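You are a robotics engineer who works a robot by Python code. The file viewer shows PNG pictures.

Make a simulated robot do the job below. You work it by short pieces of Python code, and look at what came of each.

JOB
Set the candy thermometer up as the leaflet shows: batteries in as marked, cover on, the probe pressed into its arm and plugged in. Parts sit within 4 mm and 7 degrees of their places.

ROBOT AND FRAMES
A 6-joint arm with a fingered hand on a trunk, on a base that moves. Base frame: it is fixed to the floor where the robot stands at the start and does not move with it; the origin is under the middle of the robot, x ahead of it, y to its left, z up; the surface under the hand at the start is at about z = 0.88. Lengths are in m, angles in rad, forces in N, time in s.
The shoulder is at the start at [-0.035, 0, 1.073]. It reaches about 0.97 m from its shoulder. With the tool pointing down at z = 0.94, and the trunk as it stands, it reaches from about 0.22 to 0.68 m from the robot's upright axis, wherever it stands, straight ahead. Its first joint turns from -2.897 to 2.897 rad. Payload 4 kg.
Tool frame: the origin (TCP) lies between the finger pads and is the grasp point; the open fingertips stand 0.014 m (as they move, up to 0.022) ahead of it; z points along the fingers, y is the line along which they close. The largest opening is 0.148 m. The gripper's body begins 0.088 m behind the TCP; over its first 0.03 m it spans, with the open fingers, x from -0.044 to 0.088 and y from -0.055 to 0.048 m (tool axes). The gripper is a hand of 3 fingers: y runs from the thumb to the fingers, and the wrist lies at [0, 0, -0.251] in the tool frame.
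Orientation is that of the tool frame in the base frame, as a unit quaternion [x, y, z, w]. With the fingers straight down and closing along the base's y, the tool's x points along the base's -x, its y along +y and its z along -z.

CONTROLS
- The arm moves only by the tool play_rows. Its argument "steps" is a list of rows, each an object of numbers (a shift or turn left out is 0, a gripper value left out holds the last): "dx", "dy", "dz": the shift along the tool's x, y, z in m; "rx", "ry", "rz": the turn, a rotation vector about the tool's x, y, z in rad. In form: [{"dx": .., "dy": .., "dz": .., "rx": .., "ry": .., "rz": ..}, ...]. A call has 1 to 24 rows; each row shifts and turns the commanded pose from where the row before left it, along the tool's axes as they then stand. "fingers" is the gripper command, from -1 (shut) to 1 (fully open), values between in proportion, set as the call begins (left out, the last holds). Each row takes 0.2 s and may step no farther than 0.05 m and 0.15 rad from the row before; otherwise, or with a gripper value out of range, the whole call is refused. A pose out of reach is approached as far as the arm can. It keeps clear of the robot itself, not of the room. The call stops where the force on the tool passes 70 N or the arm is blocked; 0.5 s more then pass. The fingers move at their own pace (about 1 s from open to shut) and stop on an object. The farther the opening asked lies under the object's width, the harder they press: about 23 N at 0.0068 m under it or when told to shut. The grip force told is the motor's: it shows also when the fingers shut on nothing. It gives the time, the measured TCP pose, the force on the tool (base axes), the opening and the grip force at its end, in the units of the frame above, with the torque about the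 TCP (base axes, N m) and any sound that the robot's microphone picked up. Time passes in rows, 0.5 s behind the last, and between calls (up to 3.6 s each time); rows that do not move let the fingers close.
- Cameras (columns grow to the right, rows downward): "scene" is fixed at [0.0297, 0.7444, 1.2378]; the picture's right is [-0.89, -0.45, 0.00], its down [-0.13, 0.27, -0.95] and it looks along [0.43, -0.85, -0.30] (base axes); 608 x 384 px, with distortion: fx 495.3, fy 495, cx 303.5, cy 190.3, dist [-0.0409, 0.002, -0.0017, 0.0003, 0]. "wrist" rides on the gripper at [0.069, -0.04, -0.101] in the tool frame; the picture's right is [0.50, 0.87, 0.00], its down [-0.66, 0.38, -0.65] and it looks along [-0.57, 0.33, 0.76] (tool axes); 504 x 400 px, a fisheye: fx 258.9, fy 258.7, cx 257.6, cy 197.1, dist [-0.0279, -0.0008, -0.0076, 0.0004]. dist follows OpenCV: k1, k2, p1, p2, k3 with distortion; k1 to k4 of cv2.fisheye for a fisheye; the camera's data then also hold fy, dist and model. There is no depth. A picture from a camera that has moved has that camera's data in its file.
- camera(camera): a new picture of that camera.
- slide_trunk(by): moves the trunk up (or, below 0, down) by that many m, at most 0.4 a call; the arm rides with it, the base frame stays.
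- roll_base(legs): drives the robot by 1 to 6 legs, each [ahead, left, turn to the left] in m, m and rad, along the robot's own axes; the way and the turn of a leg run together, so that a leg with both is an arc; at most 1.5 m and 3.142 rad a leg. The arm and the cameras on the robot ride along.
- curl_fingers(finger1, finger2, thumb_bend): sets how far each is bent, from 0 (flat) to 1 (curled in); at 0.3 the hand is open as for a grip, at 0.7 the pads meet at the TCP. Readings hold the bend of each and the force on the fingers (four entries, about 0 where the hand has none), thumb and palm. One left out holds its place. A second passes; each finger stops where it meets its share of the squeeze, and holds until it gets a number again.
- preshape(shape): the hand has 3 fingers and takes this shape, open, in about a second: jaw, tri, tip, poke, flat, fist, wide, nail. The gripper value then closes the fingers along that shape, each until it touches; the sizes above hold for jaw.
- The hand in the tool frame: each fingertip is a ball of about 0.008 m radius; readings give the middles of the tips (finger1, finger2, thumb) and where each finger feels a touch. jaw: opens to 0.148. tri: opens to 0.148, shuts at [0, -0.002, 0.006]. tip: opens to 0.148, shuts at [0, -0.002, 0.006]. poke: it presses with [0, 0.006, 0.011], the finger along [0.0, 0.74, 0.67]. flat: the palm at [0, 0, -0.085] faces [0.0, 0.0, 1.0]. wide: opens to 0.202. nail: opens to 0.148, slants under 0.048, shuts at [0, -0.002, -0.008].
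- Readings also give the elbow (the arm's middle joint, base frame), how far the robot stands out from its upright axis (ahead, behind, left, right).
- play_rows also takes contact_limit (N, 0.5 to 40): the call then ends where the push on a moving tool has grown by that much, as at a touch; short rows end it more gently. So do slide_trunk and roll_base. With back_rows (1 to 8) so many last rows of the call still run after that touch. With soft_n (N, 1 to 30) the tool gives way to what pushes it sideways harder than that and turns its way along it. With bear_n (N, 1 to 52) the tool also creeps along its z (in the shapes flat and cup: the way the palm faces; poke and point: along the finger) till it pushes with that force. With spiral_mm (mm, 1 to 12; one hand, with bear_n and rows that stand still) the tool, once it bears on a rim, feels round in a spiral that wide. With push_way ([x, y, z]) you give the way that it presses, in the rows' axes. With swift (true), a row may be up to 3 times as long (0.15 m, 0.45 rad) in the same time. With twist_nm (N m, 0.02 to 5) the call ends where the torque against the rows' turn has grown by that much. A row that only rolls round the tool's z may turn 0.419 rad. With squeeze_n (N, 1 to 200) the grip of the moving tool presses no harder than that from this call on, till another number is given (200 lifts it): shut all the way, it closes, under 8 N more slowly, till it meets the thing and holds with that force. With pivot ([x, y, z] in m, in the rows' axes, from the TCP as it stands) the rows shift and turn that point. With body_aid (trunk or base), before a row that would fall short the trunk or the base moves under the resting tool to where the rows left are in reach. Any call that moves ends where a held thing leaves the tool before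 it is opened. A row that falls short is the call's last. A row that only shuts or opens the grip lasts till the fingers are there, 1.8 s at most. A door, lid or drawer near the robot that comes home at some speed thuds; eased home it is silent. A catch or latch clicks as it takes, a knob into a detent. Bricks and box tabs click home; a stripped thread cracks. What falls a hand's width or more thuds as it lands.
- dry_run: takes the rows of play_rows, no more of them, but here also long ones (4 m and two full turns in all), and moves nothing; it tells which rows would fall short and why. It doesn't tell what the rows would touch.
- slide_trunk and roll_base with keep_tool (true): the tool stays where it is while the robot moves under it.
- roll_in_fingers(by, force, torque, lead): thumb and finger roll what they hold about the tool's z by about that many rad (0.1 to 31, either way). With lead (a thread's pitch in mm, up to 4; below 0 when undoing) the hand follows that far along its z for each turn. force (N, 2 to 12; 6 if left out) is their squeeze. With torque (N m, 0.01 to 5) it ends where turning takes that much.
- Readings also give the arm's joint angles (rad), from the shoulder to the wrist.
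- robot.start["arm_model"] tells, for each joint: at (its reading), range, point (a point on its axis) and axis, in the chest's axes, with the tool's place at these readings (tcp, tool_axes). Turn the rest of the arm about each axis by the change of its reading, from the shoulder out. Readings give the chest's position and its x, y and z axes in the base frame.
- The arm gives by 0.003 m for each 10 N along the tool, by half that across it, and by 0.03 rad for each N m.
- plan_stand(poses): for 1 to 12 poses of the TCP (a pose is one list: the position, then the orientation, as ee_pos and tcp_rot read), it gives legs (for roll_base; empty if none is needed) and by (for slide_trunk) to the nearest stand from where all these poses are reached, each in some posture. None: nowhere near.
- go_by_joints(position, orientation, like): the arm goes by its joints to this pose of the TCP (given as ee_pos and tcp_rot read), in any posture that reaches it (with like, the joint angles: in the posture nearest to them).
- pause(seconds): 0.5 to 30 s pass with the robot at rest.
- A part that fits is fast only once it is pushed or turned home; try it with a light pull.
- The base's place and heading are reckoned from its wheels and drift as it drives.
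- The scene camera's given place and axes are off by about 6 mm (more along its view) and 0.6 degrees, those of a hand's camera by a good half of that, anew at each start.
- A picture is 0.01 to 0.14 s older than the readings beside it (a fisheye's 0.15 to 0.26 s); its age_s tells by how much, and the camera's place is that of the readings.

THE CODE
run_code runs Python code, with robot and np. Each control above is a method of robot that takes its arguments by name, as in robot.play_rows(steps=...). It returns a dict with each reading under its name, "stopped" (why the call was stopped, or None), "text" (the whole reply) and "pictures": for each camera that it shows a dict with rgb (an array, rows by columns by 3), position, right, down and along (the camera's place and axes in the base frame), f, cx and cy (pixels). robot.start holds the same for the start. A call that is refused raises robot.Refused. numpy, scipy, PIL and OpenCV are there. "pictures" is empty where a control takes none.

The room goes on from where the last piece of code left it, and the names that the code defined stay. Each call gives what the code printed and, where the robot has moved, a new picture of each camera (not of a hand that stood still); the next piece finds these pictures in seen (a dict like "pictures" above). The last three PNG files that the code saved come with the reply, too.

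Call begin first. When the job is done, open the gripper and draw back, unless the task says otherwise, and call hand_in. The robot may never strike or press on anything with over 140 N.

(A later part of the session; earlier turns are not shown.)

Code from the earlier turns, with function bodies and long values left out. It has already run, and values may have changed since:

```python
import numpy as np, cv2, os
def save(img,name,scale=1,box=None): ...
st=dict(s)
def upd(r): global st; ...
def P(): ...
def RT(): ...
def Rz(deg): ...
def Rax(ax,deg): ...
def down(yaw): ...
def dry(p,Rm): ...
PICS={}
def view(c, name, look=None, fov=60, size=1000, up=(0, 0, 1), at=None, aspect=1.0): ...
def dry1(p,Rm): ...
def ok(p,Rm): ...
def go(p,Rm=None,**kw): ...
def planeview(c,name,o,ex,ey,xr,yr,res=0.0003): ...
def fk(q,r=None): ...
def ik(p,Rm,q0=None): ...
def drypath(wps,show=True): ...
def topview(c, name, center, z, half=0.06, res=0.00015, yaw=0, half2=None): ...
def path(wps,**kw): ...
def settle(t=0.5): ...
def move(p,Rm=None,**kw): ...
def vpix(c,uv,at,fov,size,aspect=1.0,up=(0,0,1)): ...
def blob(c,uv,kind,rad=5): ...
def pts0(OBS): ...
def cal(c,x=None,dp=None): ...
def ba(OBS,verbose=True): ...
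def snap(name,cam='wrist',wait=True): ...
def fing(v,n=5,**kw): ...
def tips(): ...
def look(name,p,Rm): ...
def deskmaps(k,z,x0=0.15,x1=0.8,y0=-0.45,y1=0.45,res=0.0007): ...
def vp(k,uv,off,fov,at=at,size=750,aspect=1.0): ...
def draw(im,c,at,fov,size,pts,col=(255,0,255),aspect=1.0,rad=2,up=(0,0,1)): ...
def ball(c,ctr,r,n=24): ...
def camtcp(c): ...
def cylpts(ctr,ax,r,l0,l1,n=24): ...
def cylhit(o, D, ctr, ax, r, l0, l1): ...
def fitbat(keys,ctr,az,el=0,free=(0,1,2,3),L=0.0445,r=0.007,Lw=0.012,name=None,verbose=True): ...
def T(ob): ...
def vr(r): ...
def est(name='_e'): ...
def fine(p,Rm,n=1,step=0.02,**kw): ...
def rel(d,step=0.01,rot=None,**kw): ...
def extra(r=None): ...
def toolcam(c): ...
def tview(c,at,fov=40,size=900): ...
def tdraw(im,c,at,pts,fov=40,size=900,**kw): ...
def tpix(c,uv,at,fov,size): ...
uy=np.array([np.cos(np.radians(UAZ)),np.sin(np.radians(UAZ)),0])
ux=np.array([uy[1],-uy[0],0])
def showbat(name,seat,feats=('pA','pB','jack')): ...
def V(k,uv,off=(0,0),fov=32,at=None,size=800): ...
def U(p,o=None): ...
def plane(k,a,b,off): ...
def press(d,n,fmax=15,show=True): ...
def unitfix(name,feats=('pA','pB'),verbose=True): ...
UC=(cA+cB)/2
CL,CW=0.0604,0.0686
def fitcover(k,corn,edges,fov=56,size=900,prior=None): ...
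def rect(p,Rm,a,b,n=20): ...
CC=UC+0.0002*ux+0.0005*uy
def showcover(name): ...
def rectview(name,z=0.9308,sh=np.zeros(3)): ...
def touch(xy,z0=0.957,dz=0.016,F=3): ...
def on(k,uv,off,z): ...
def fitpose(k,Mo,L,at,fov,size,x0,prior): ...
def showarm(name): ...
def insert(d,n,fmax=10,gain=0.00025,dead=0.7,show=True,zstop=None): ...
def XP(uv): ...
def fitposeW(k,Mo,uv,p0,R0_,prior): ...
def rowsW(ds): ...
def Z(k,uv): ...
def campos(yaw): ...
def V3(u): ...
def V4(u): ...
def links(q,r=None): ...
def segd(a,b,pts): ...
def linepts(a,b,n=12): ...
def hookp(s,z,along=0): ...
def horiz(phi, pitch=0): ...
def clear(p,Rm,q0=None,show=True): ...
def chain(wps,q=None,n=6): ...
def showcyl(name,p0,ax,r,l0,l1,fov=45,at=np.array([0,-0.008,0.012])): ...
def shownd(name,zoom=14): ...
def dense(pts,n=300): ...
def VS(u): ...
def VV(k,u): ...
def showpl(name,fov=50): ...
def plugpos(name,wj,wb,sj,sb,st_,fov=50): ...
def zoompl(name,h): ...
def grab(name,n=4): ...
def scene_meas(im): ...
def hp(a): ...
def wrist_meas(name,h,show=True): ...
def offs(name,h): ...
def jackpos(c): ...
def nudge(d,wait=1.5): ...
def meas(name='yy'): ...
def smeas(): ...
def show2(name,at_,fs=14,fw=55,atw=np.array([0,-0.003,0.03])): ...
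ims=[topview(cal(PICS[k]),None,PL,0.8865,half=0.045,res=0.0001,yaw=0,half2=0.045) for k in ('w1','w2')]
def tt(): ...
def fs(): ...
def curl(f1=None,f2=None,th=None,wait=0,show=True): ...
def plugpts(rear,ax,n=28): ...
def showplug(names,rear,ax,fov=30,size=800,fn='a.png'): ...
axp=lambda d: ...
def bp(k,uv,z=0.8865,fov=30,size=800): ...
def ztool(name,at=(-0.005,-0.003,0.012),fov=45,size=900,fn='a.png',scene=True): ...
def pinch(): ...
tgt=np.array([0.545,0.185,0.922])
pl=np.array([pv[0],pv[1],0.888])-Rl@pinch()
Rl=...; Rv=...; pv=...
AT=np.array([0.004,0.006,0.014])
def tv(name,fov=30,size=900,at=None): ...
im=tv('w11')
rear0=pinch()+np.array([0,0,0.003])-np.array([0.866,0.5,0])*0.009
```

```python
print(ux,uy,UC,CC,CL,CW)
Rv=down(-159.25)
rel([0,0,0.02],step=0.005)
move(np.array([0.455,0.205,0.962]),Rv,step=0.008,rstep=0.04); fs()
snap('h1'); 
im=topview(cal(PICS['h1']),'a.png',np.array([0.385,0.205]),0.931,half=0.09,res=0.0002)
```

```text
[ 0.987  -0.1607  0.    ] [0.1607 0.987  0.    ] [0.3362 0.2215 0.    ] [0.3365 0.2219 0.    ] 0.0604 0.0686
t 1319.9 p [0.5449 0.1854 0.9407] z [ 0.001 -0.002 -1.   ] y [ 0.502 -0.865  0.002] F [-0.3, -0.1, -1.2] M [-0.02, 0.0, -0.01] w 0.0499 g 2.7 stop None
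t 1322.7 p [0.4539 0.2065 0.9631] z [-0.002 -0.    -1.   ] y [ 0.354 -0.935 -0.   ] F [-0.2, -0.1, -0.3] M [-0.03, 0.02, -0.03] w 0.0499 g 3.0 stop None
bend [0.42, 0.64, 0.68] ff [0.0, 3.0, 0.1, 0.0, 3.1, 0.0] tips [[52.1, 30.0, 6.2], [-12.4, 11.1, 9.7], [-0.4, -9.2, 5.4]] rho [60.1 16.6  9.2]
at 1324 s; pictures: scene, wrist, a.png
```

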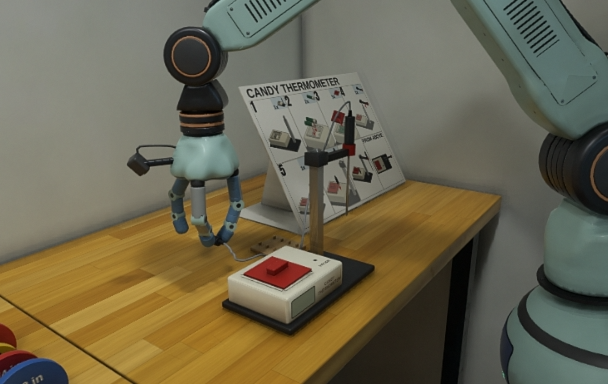

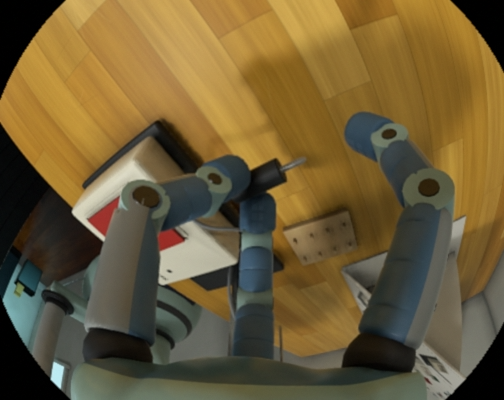

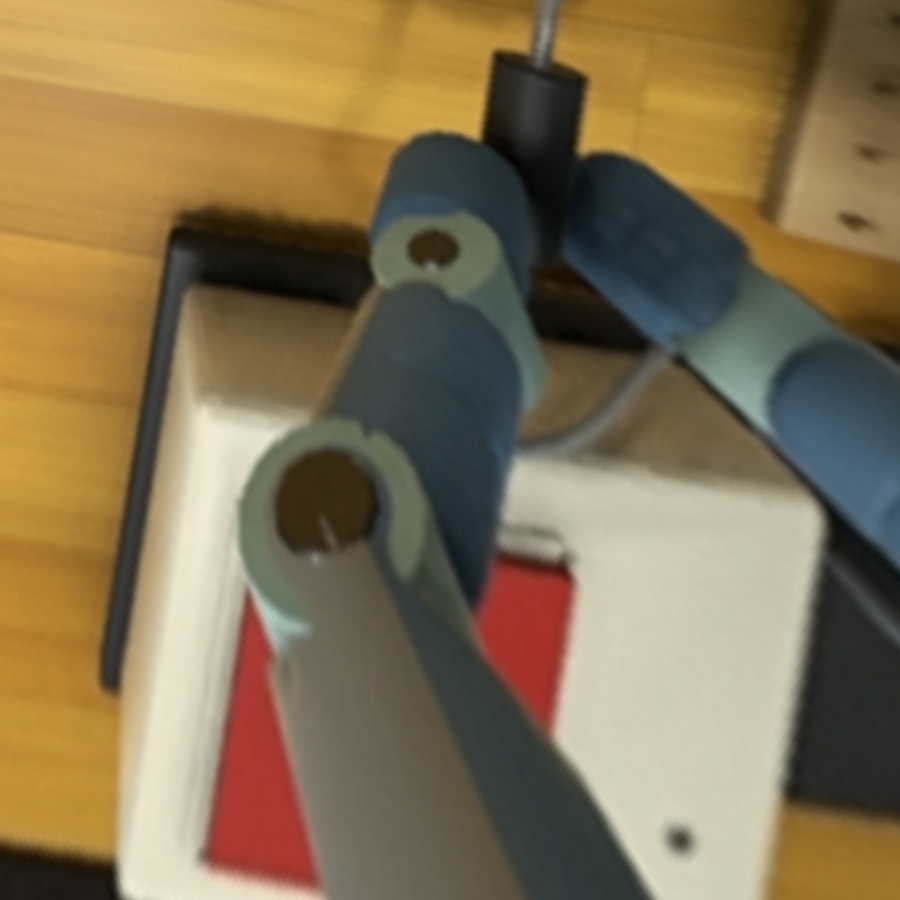

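```python
E=np.array([0.3870,0.205,0.931])
pp=E+ux*0.0145; pp[2]=0.946
fine(pp-Rv@pinch(),Rv,n=2,step=0.006); fs()
snap('h2')
c=cal(PICS['h2'])
im=topview(c,'b.png',np.array([0.385,0.205]),0.931,half=0.09,res=0.0002)
ztool('w12')
```

```text
est [0.4069 0.2063 0.9533] err [-0.0001  0.0005 -0.0003] rot err deg [0.01 0.08 0.02] F [1.0, 0.3, 0.2]
bend [0.42, 0.64, 0.68] ff [0.0, 3.0, 0.1, 0.0, 3.1, 0.0] tips [[52.1, 30.0, 6.2], [-12.4, 11.1, 9.7], [-0.4, -9.2, 5.4]] rho [60.1 16.6  9.2]
at 1328 s; pictures: scene, wrist, b.png, _v.png, a.png
```

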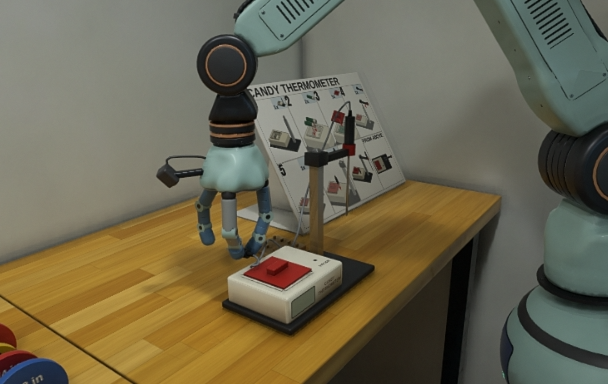

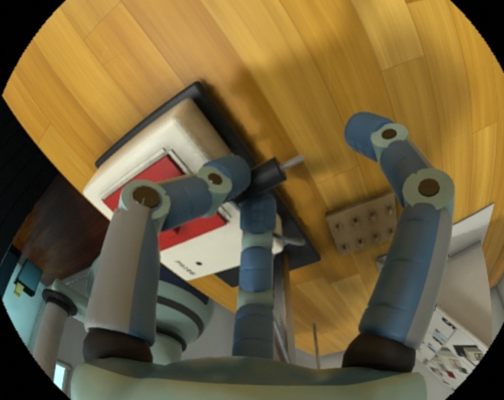

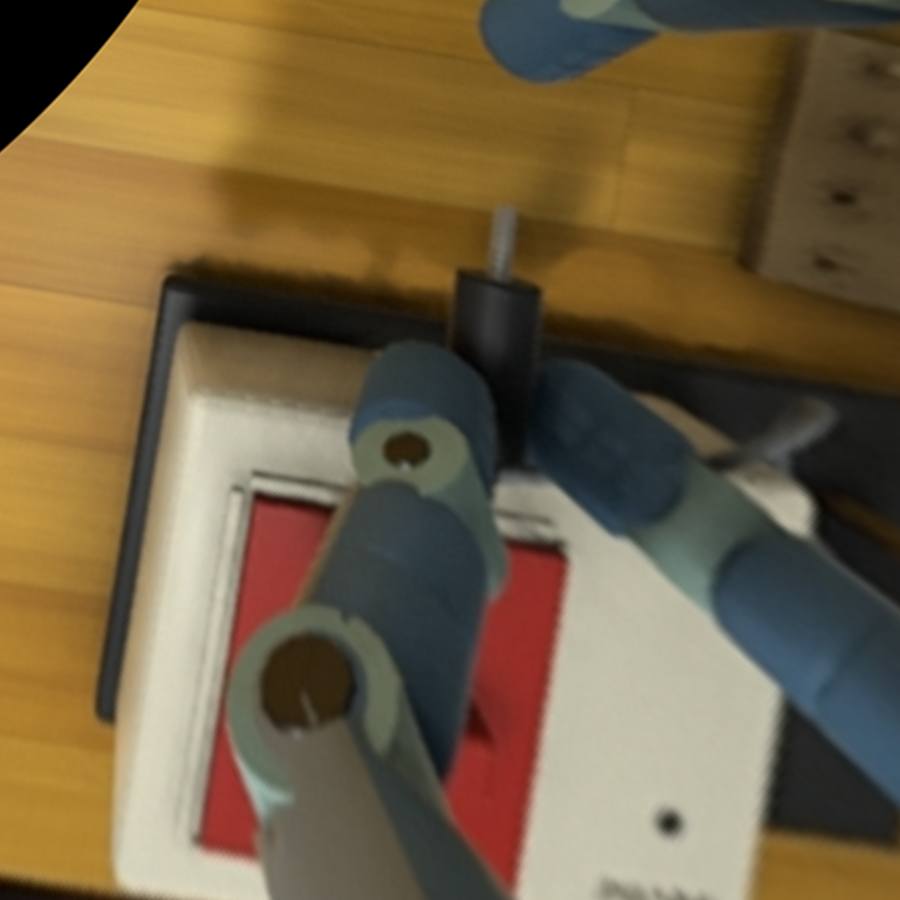

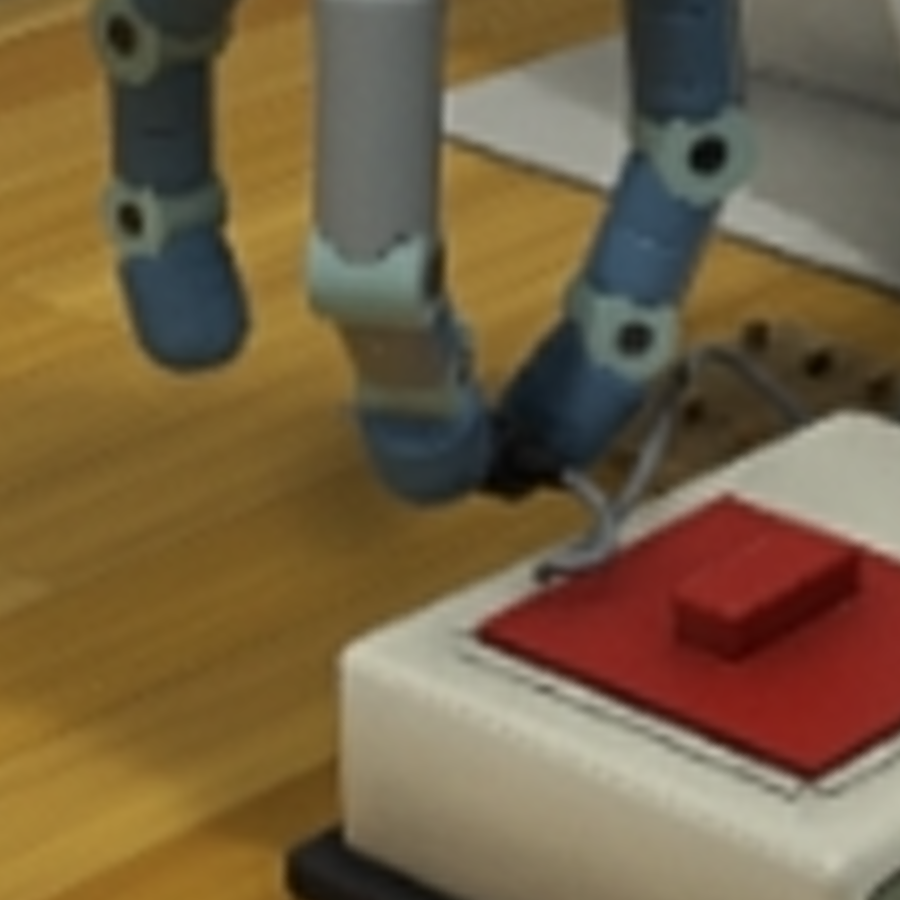

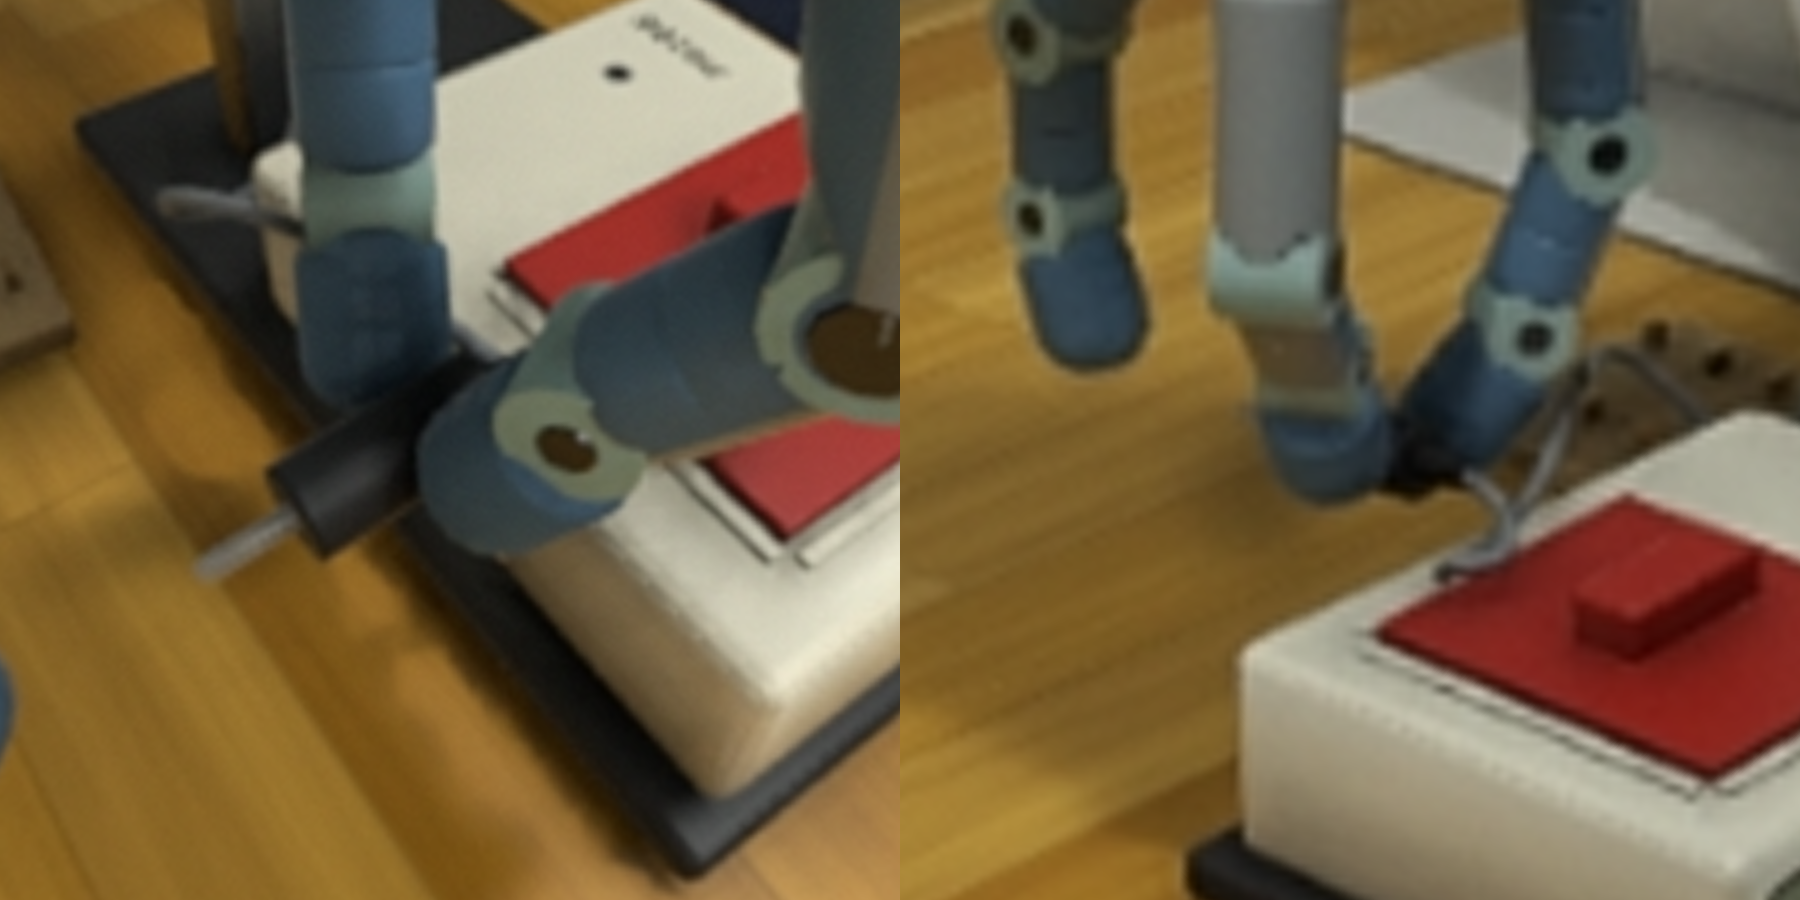

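```python
rel(ux*0.0015,step=0.0015)
def stepdown(n,d=0.0015,fmax=6):
    for i in range(n):
        rows=[dict(zip(('dx','dy','dz'),map(float,RT().T@np.array([0,0,-d])))),{}, {}, {}]
        upd(robot.play_rows(steps=rows))
        ff=st['finger forces']
        print('z pinch %.4f'%(P()+RT()@pinch())[2], P()[:2], 'F',st.get('mean force'),'ff',ff[0],ff[1],ff[4], st['stopped'])
        if st['mean force'][2]>fmax or ff[4]<0.8: break
stepdown(9)
fs(); ztool('w13')
```

```text
t 1329.0 p [0.409  0.2056 0.9536] z [-0.002 -0.    -1.   ] y [ 0.354 -0.935 -0.   ] F [-0.3, -0.7, -0.2] M [0.01, -0.01, 0.01] w 0.0503 g 2.6 stop None
z pinch 0.9447 [0.4082 0.2059] F [-0.18, 0.01, -0.13] ff 0.0 3.1 3.1 None
z pinch 0.9447 [0.409 0.205] F [0.1, -0.04, 0.02] ff 0.1 3.0 3.1 None
z pinch 0.9420 [0.4074 0.2051] F [0.27, 0.06, 0.21] ff 0.0 2.9 3.1 None
z pinch 0.9408 [0.4068 0.2043] F [-0.21, 0.55, -0.31] ff 0.0 3.0 3.2 None
z pinch 0.9390 [0.4083 0.2049] F [0.3, 0.28, -0.32] ff 0.0 3.0 3.1 None
z pinch 0.9370 [0.4081 0.2055] F [0.3, 0.19, -0.14] ff 0.0 3.1 3.1 None
z pinch 0.9353 [0.4088 0.2053] F [0.1, -0.01, 0.1] ff 0.0 3.0 3.1 None
z pinch 0.9349 [0.4089 0.2052] F [0.09, 0.16, 0.15] ff 0.1 3.0 3.1 None
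z pinch 0.9337 [0.4079 0.2053] F [0.28, -0.37, 0.25] ff 0.0 0.0 0.0 stopped in row 4: the held thing left the tool; the commanded pose is now the measured one
bend [0.42, 0.67, 0.7] ff [0.0, 0.0, 0.0, 0.0, 0.0, 0.0] tips [[52.1, 30.0, 6.2], [-8.0, 5.5, 8.1], [0.2, -8.3, 5.9]] rho [60.1  9.7  8.3]
at 1338 s; pictures: scene, wrist, _v.png, a.png
```

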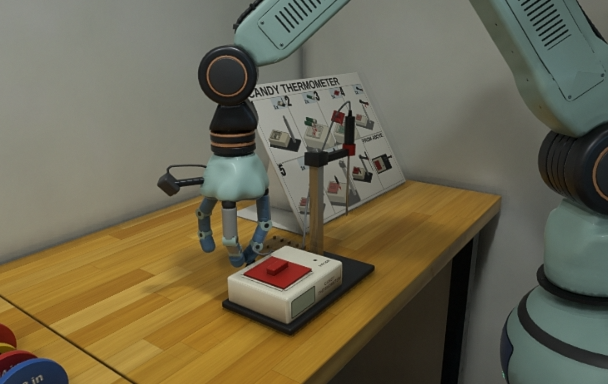

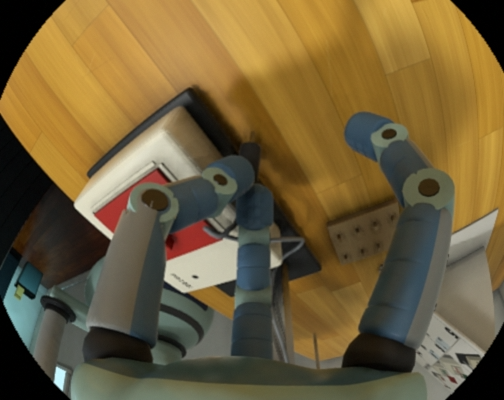

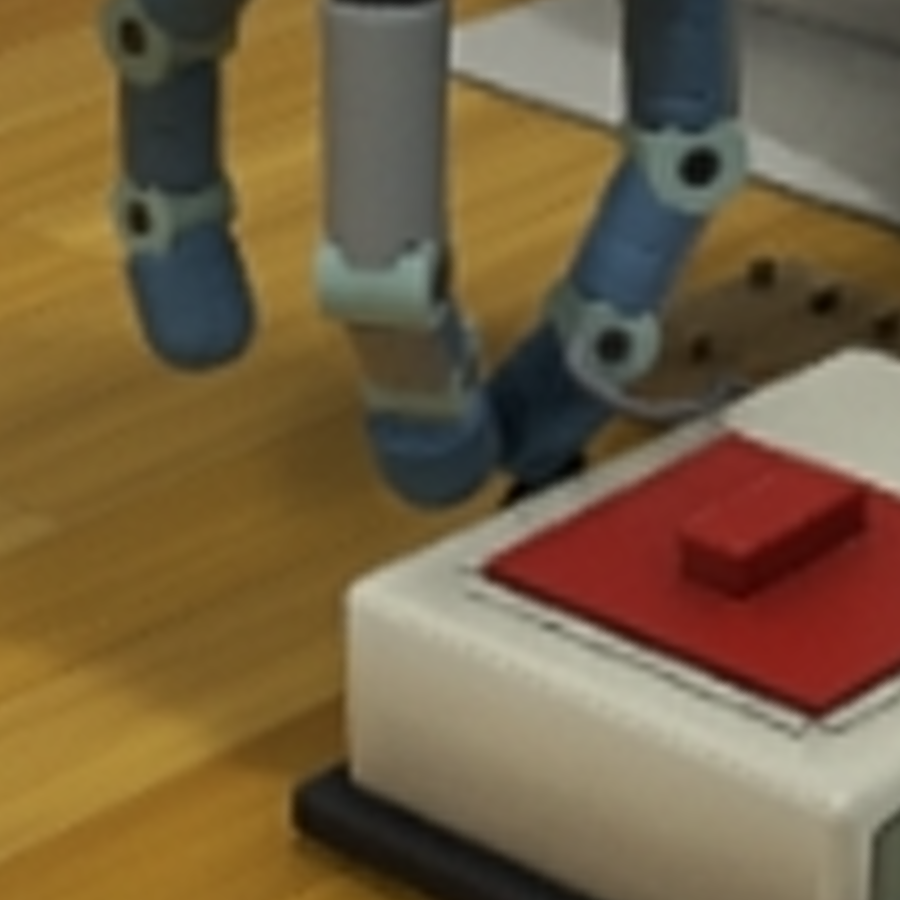

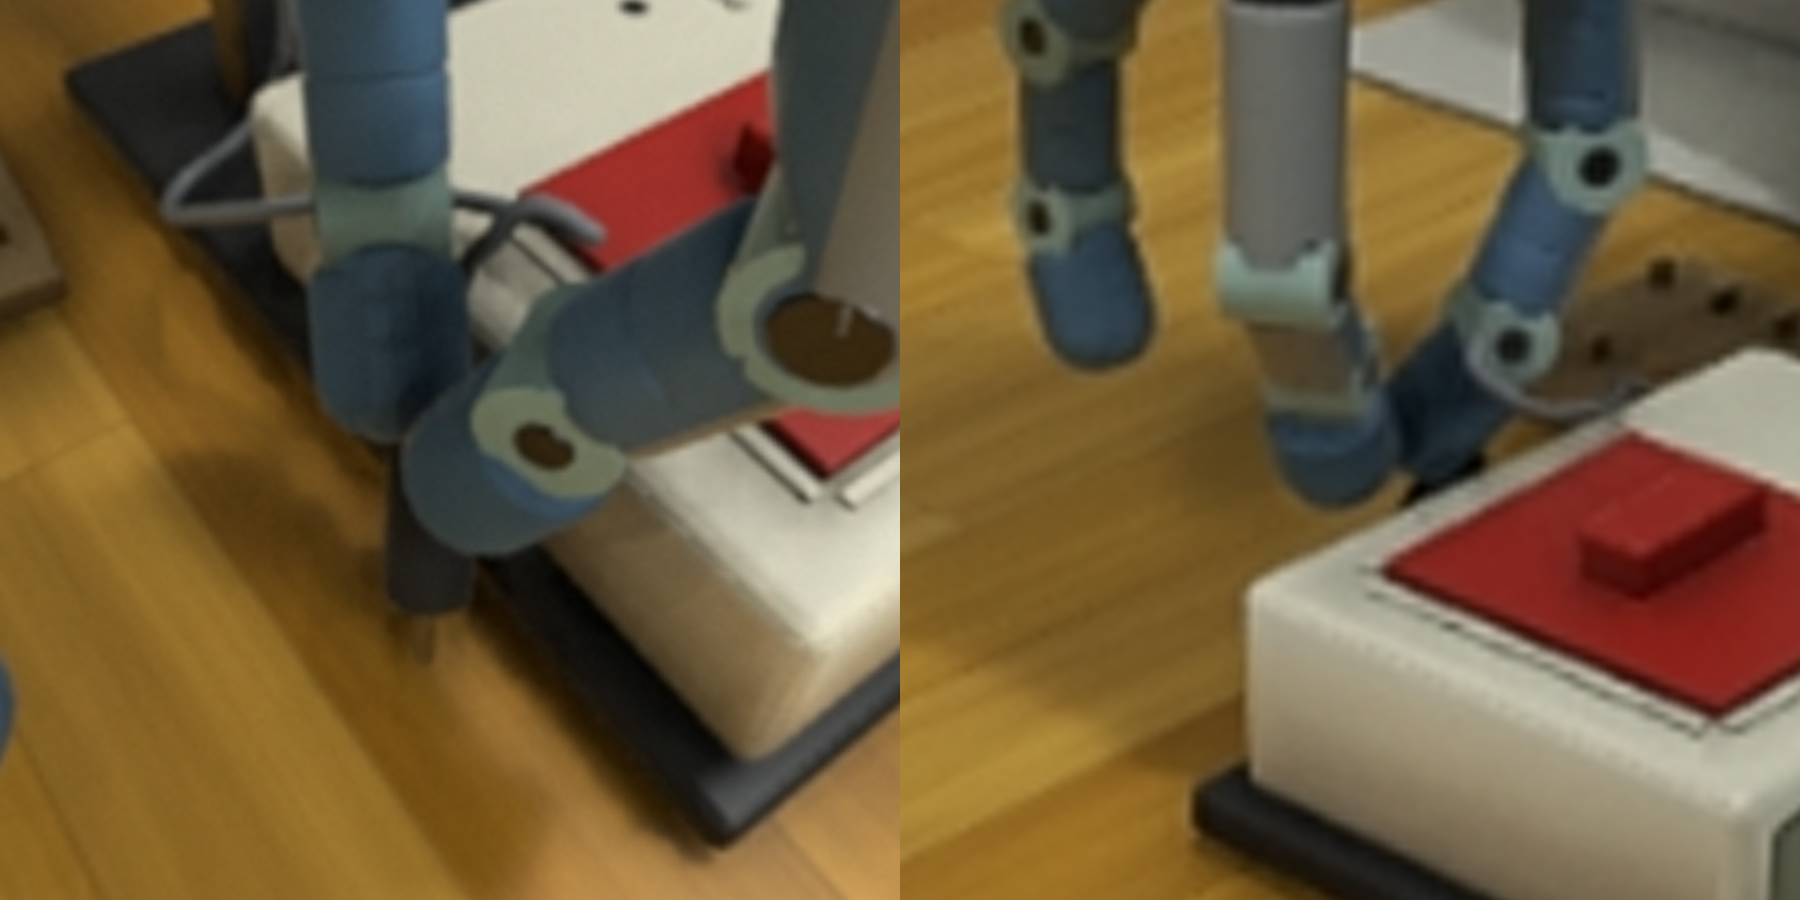

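```python
print(st['text'][-300:])
snap('p1'); snap('p1s','scene')
at=np.array([0.405,0.2,0.9])
im=np.array(view(cal(PICS['p1']),'_v.png',at=at,fov=35,size=900))
g=(255*(im/255.)**0.6).astype(np.uint8)
im2=np.array(view(PICS['p1s'],'_v.png',at=at+[0,0,0.02],fov=8,size=900))
save(np.hstack([g,(255*(im2/255.)**0.7).astype(np.uint8)]),'a.png')
```

```text
98, 0.852, 1.73]
elbow: [0.1549, 0.0669, 1.3886]
trunk travel left (down, up): [-0.225, 0.092]
robot x, y, heading: [-0.0025, 0.0015, -0.001]
stands out: [0.489, 0.302, 0.353, 0.26]
chest position: [-0.0645, 0.0009, 1.0782]
chest axes: [[0.9857, 0.0, -0.1686], [0.0, 1.0, 0.0], [0.1686, 0.0, 0.9857]]
at 1339 s; pictures: scene, wrist, _v.png, a.png
```

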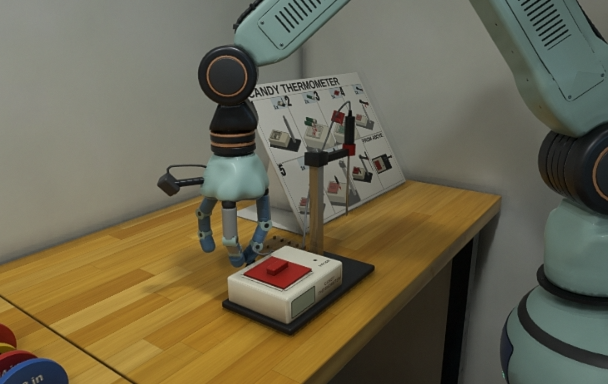

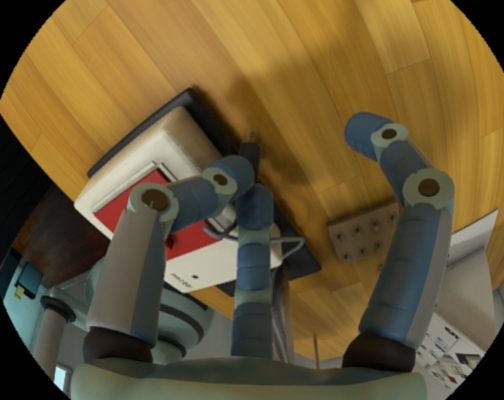

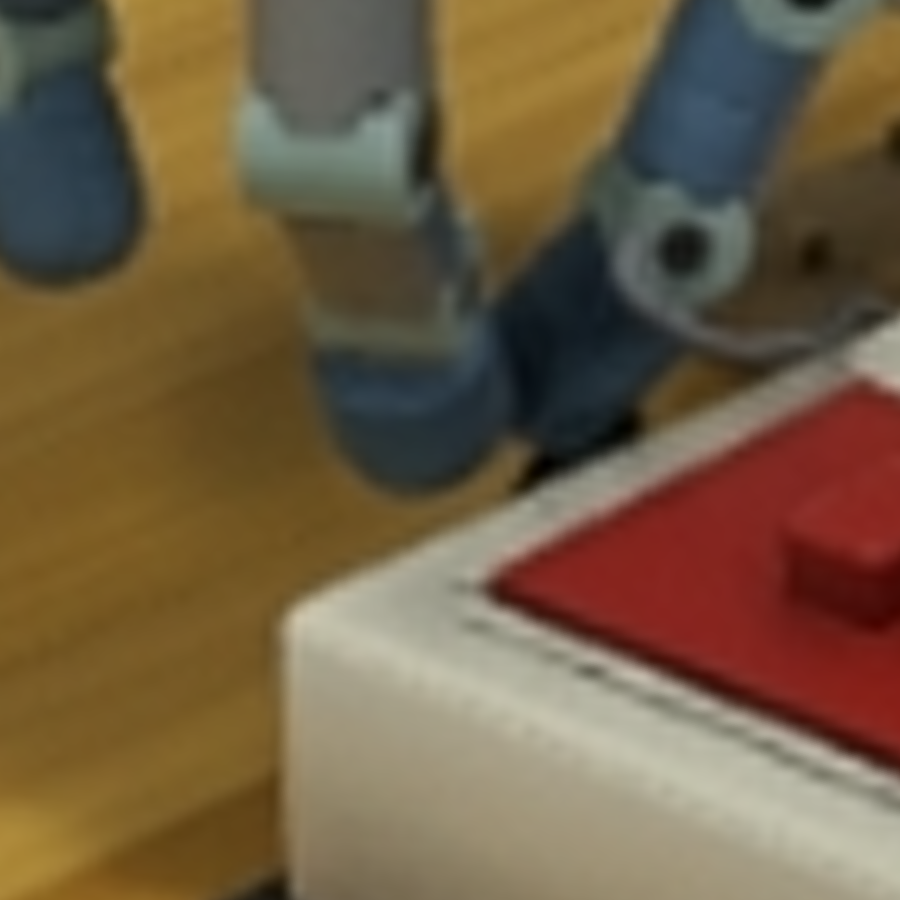

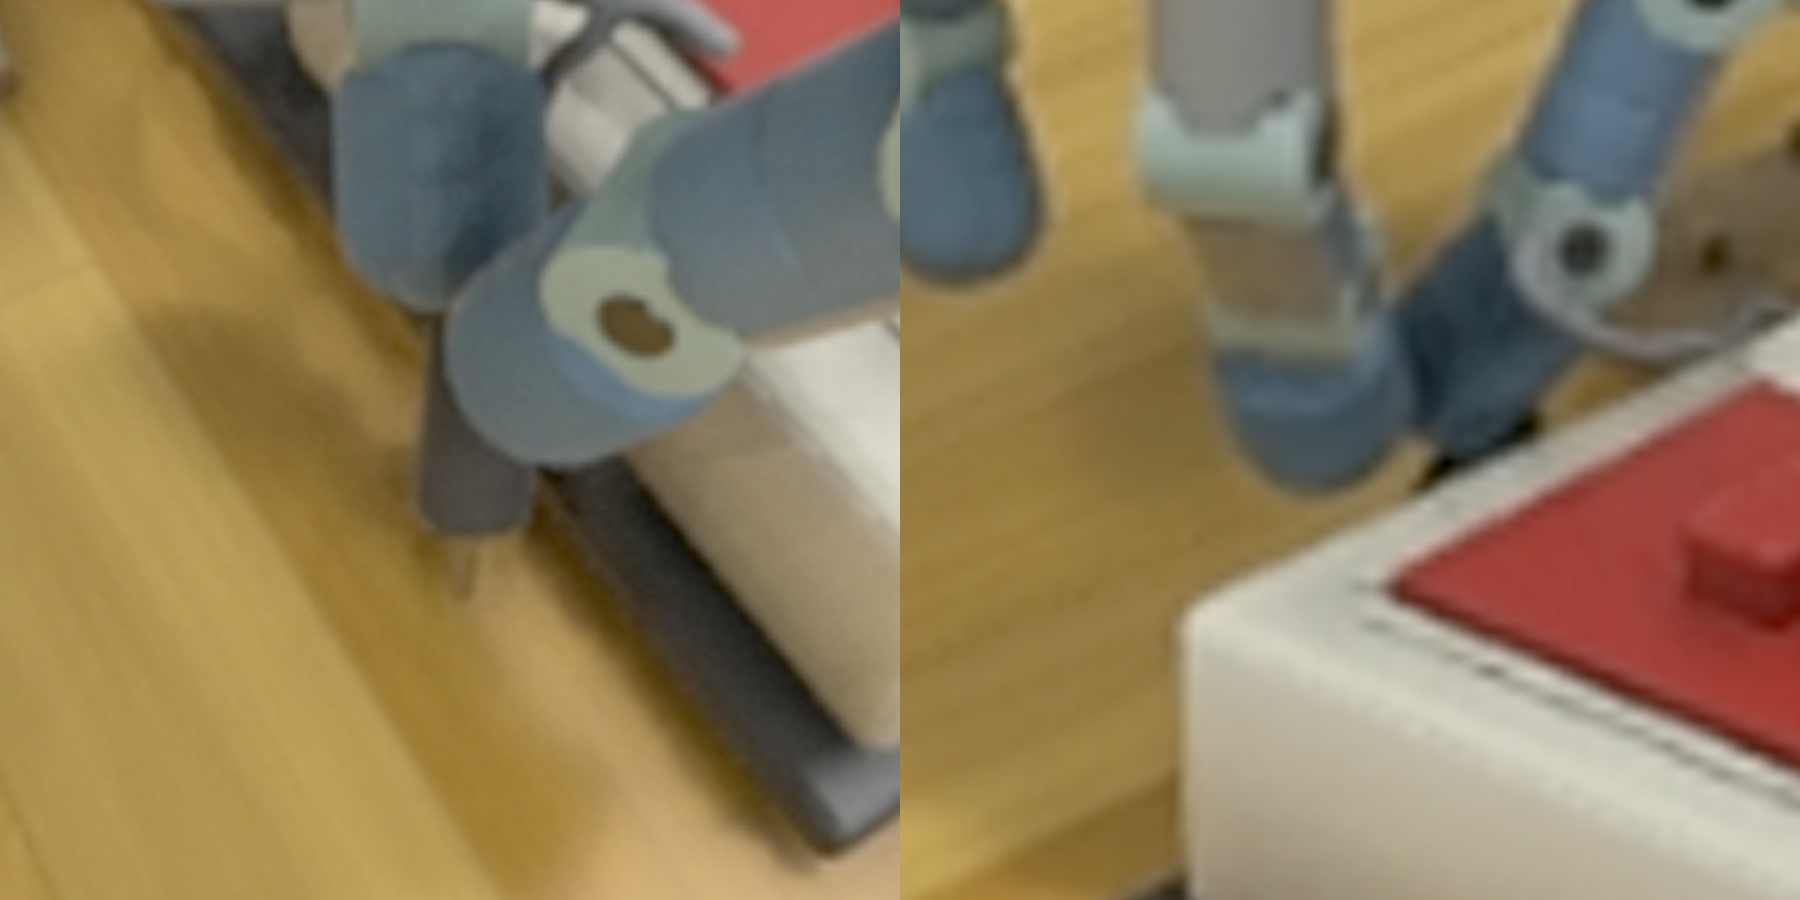

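```python
rel([0.0,0,0.025],step=0.002)
upd(robot.play_rows(steps=[{}],squeeze_n=200))
curl(f2=0.5,th=0.5,wait=0.5)
def two(name,at,fw=35,fsn=9):
    snap(name); snap(name+'s','scene',wait=False)
    im=np.array(view(cal(PICS[name]),'_v.png',at=np.array(at),fov=fw,size=900))
    im2=np.array(view(PICS[name+'s'],'_v.png',at=np.array(at)+[0,0,0.01],fov=fsn,size=900))
    save((255*(np.hstack([im,im2])/255.)**0.7).astype(np.uint8),'a.png')
two('p2',[0.405,0.2,0.9])
```

```text
t 1341.8 p [0.4075 0.2043 0.9654] z [ 0.001  0.004 -1.   ] y [ 0.35  -0.937 -0.004] F [0.2, 0.5, 0.1] M [-0.02, -0.02, 0.02] w 0.0487 g 0.0 stop None
bend [0.42, 0.5, 0.5] ff [0.0, 0.1, 0.0, 0.1, 0.1, 0.1] tips [[52.1, 30.0, 6.2], [-37.5, 23.0, 6.0], [-0.3, -45.3, 5.8]] rho [60.1 44.  45.3]
at 1344 s; pictures: scene, wrist, _v.png, a.png
```

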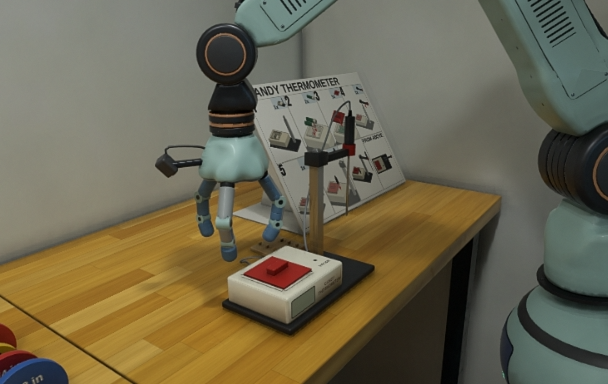

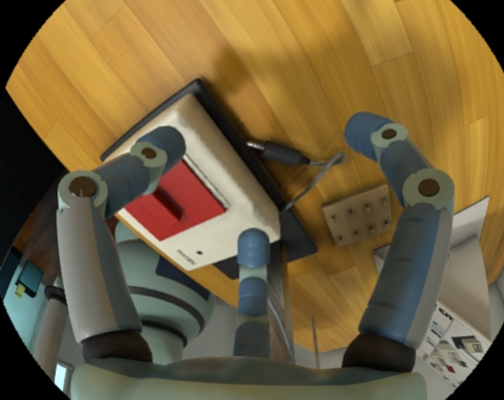

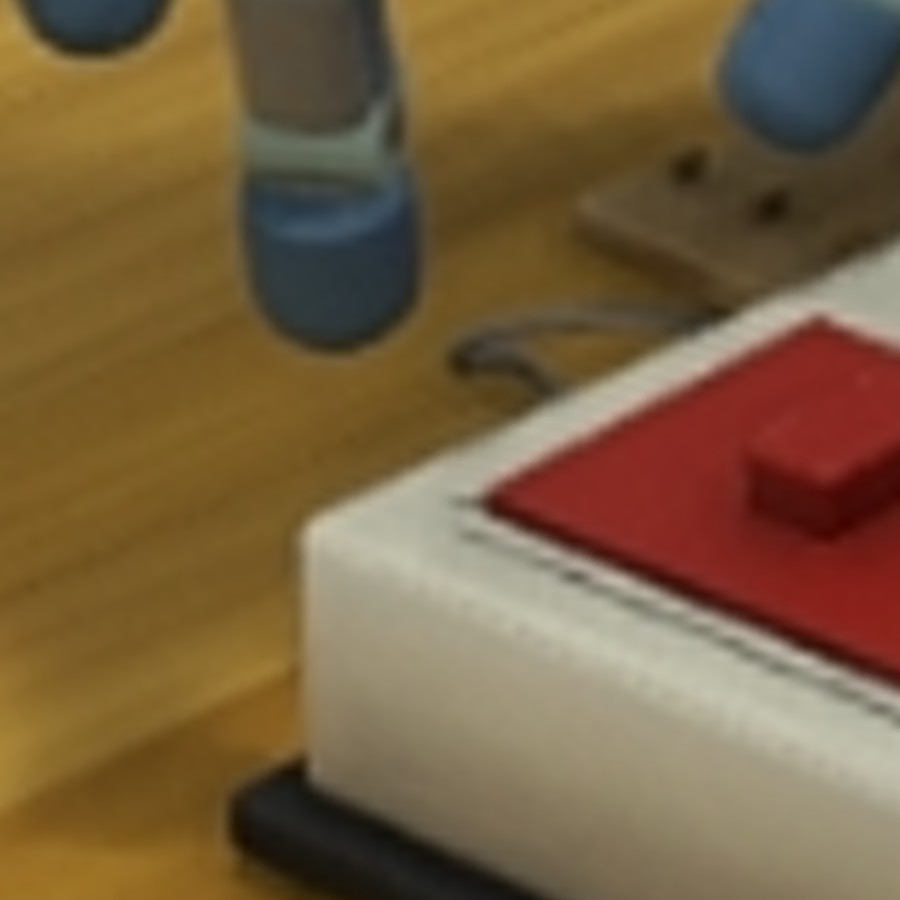

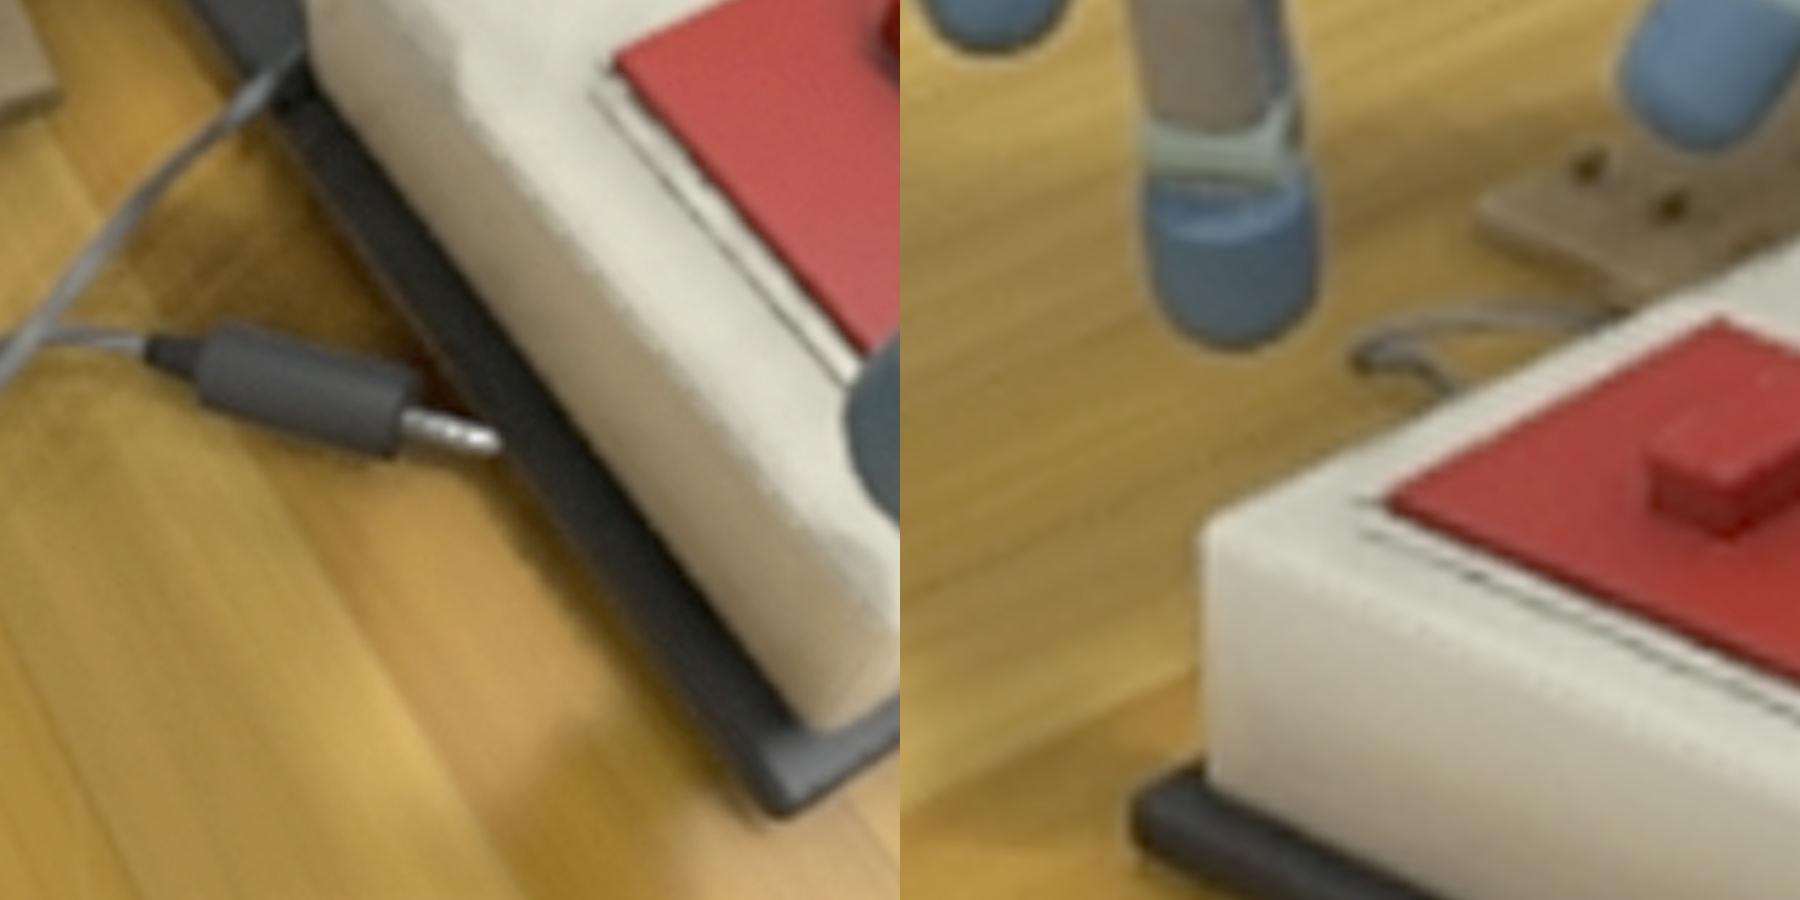

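```python
curl(f1=0.5,wait=0.3)
move(np.array([0.46,0.175,0.965]),down(-159),step=0.015); snap('q1')
move(np.array([0.47,0.165,0.955]),down(-90),step=0.015); snap('q2')
ims=[]
for k in ['q1','q2']:
    ims.append(np.array(topview(cal(PICS[k]),'_v.png',np.array([0.44,0.16]),0.8865,half=0.075,res=0.00018)))
save((255*(np.hstack(ims)/255.)**0.7).astype(np.uint8),'a.png')
```

```text
Traceback (most recent call last):
  File "code192", line 2, in <module>
    curl(f1=0.5,wait=0.3)
    ~~~~^^^^^^^^^^^^^^^^^
  File "code169", line 11, in curl
    if wait: upd(robot.pause(seconds=wait))
                 ~~~~~~~~~~~^^^^^^^^^^^^^^
Refused: 0.3 is not a number from 0.5 to 30
at 1345 s; pictures: scene, wrist
```

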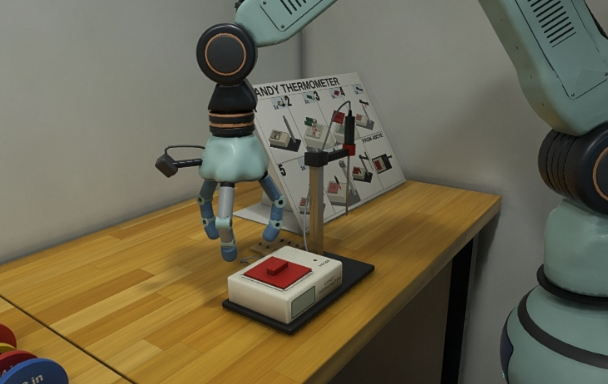

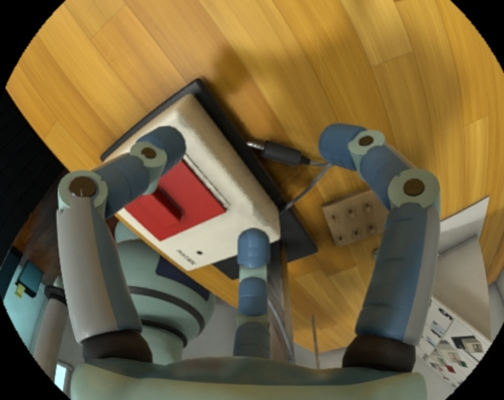

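```python
move(np.array([0.46,0.175,0.965]),down(-159),step=0.015); snap('q1')
move(np.array([0.47,0.165,0.955]),down(-90),step=0.015); snap('q2')
ims=[]
for k in ['q1','q2']:
    ims.append(np.array(topview(cal(PICS[k]),'_v.png',np.array([0.44,0.16]),0.8865,half=0.075,res=0.00018)))
save((255*(np.hstack(ims)/255.)**0.7).astype(np.uint8),'a.png'); print(ims[0].shape)
```

```text
t 1346.7 p [0.4616 0.1746 0.966 ] z [-0.001  0.004 -1.   ] y [ 0.358 -0.934 -0.004] F [0.7, 1.3, -0.3] M [0.0, -0.01, 0.01] w 0.0634 g 0.0 stop None
t 1350.4 p [0.4679 0.1655 0.9546] z [ 0.003  0.    -1.   ] y [1.    0.006 0.003] F [-0.8, 0.5, -0.4] M [-0.05, 0.03, 0.02] w 0.0634 g 0.0 stop None
(834, 834, 3)
at 1351 s; pictures: scene, wrist, _v.png, a.png
```

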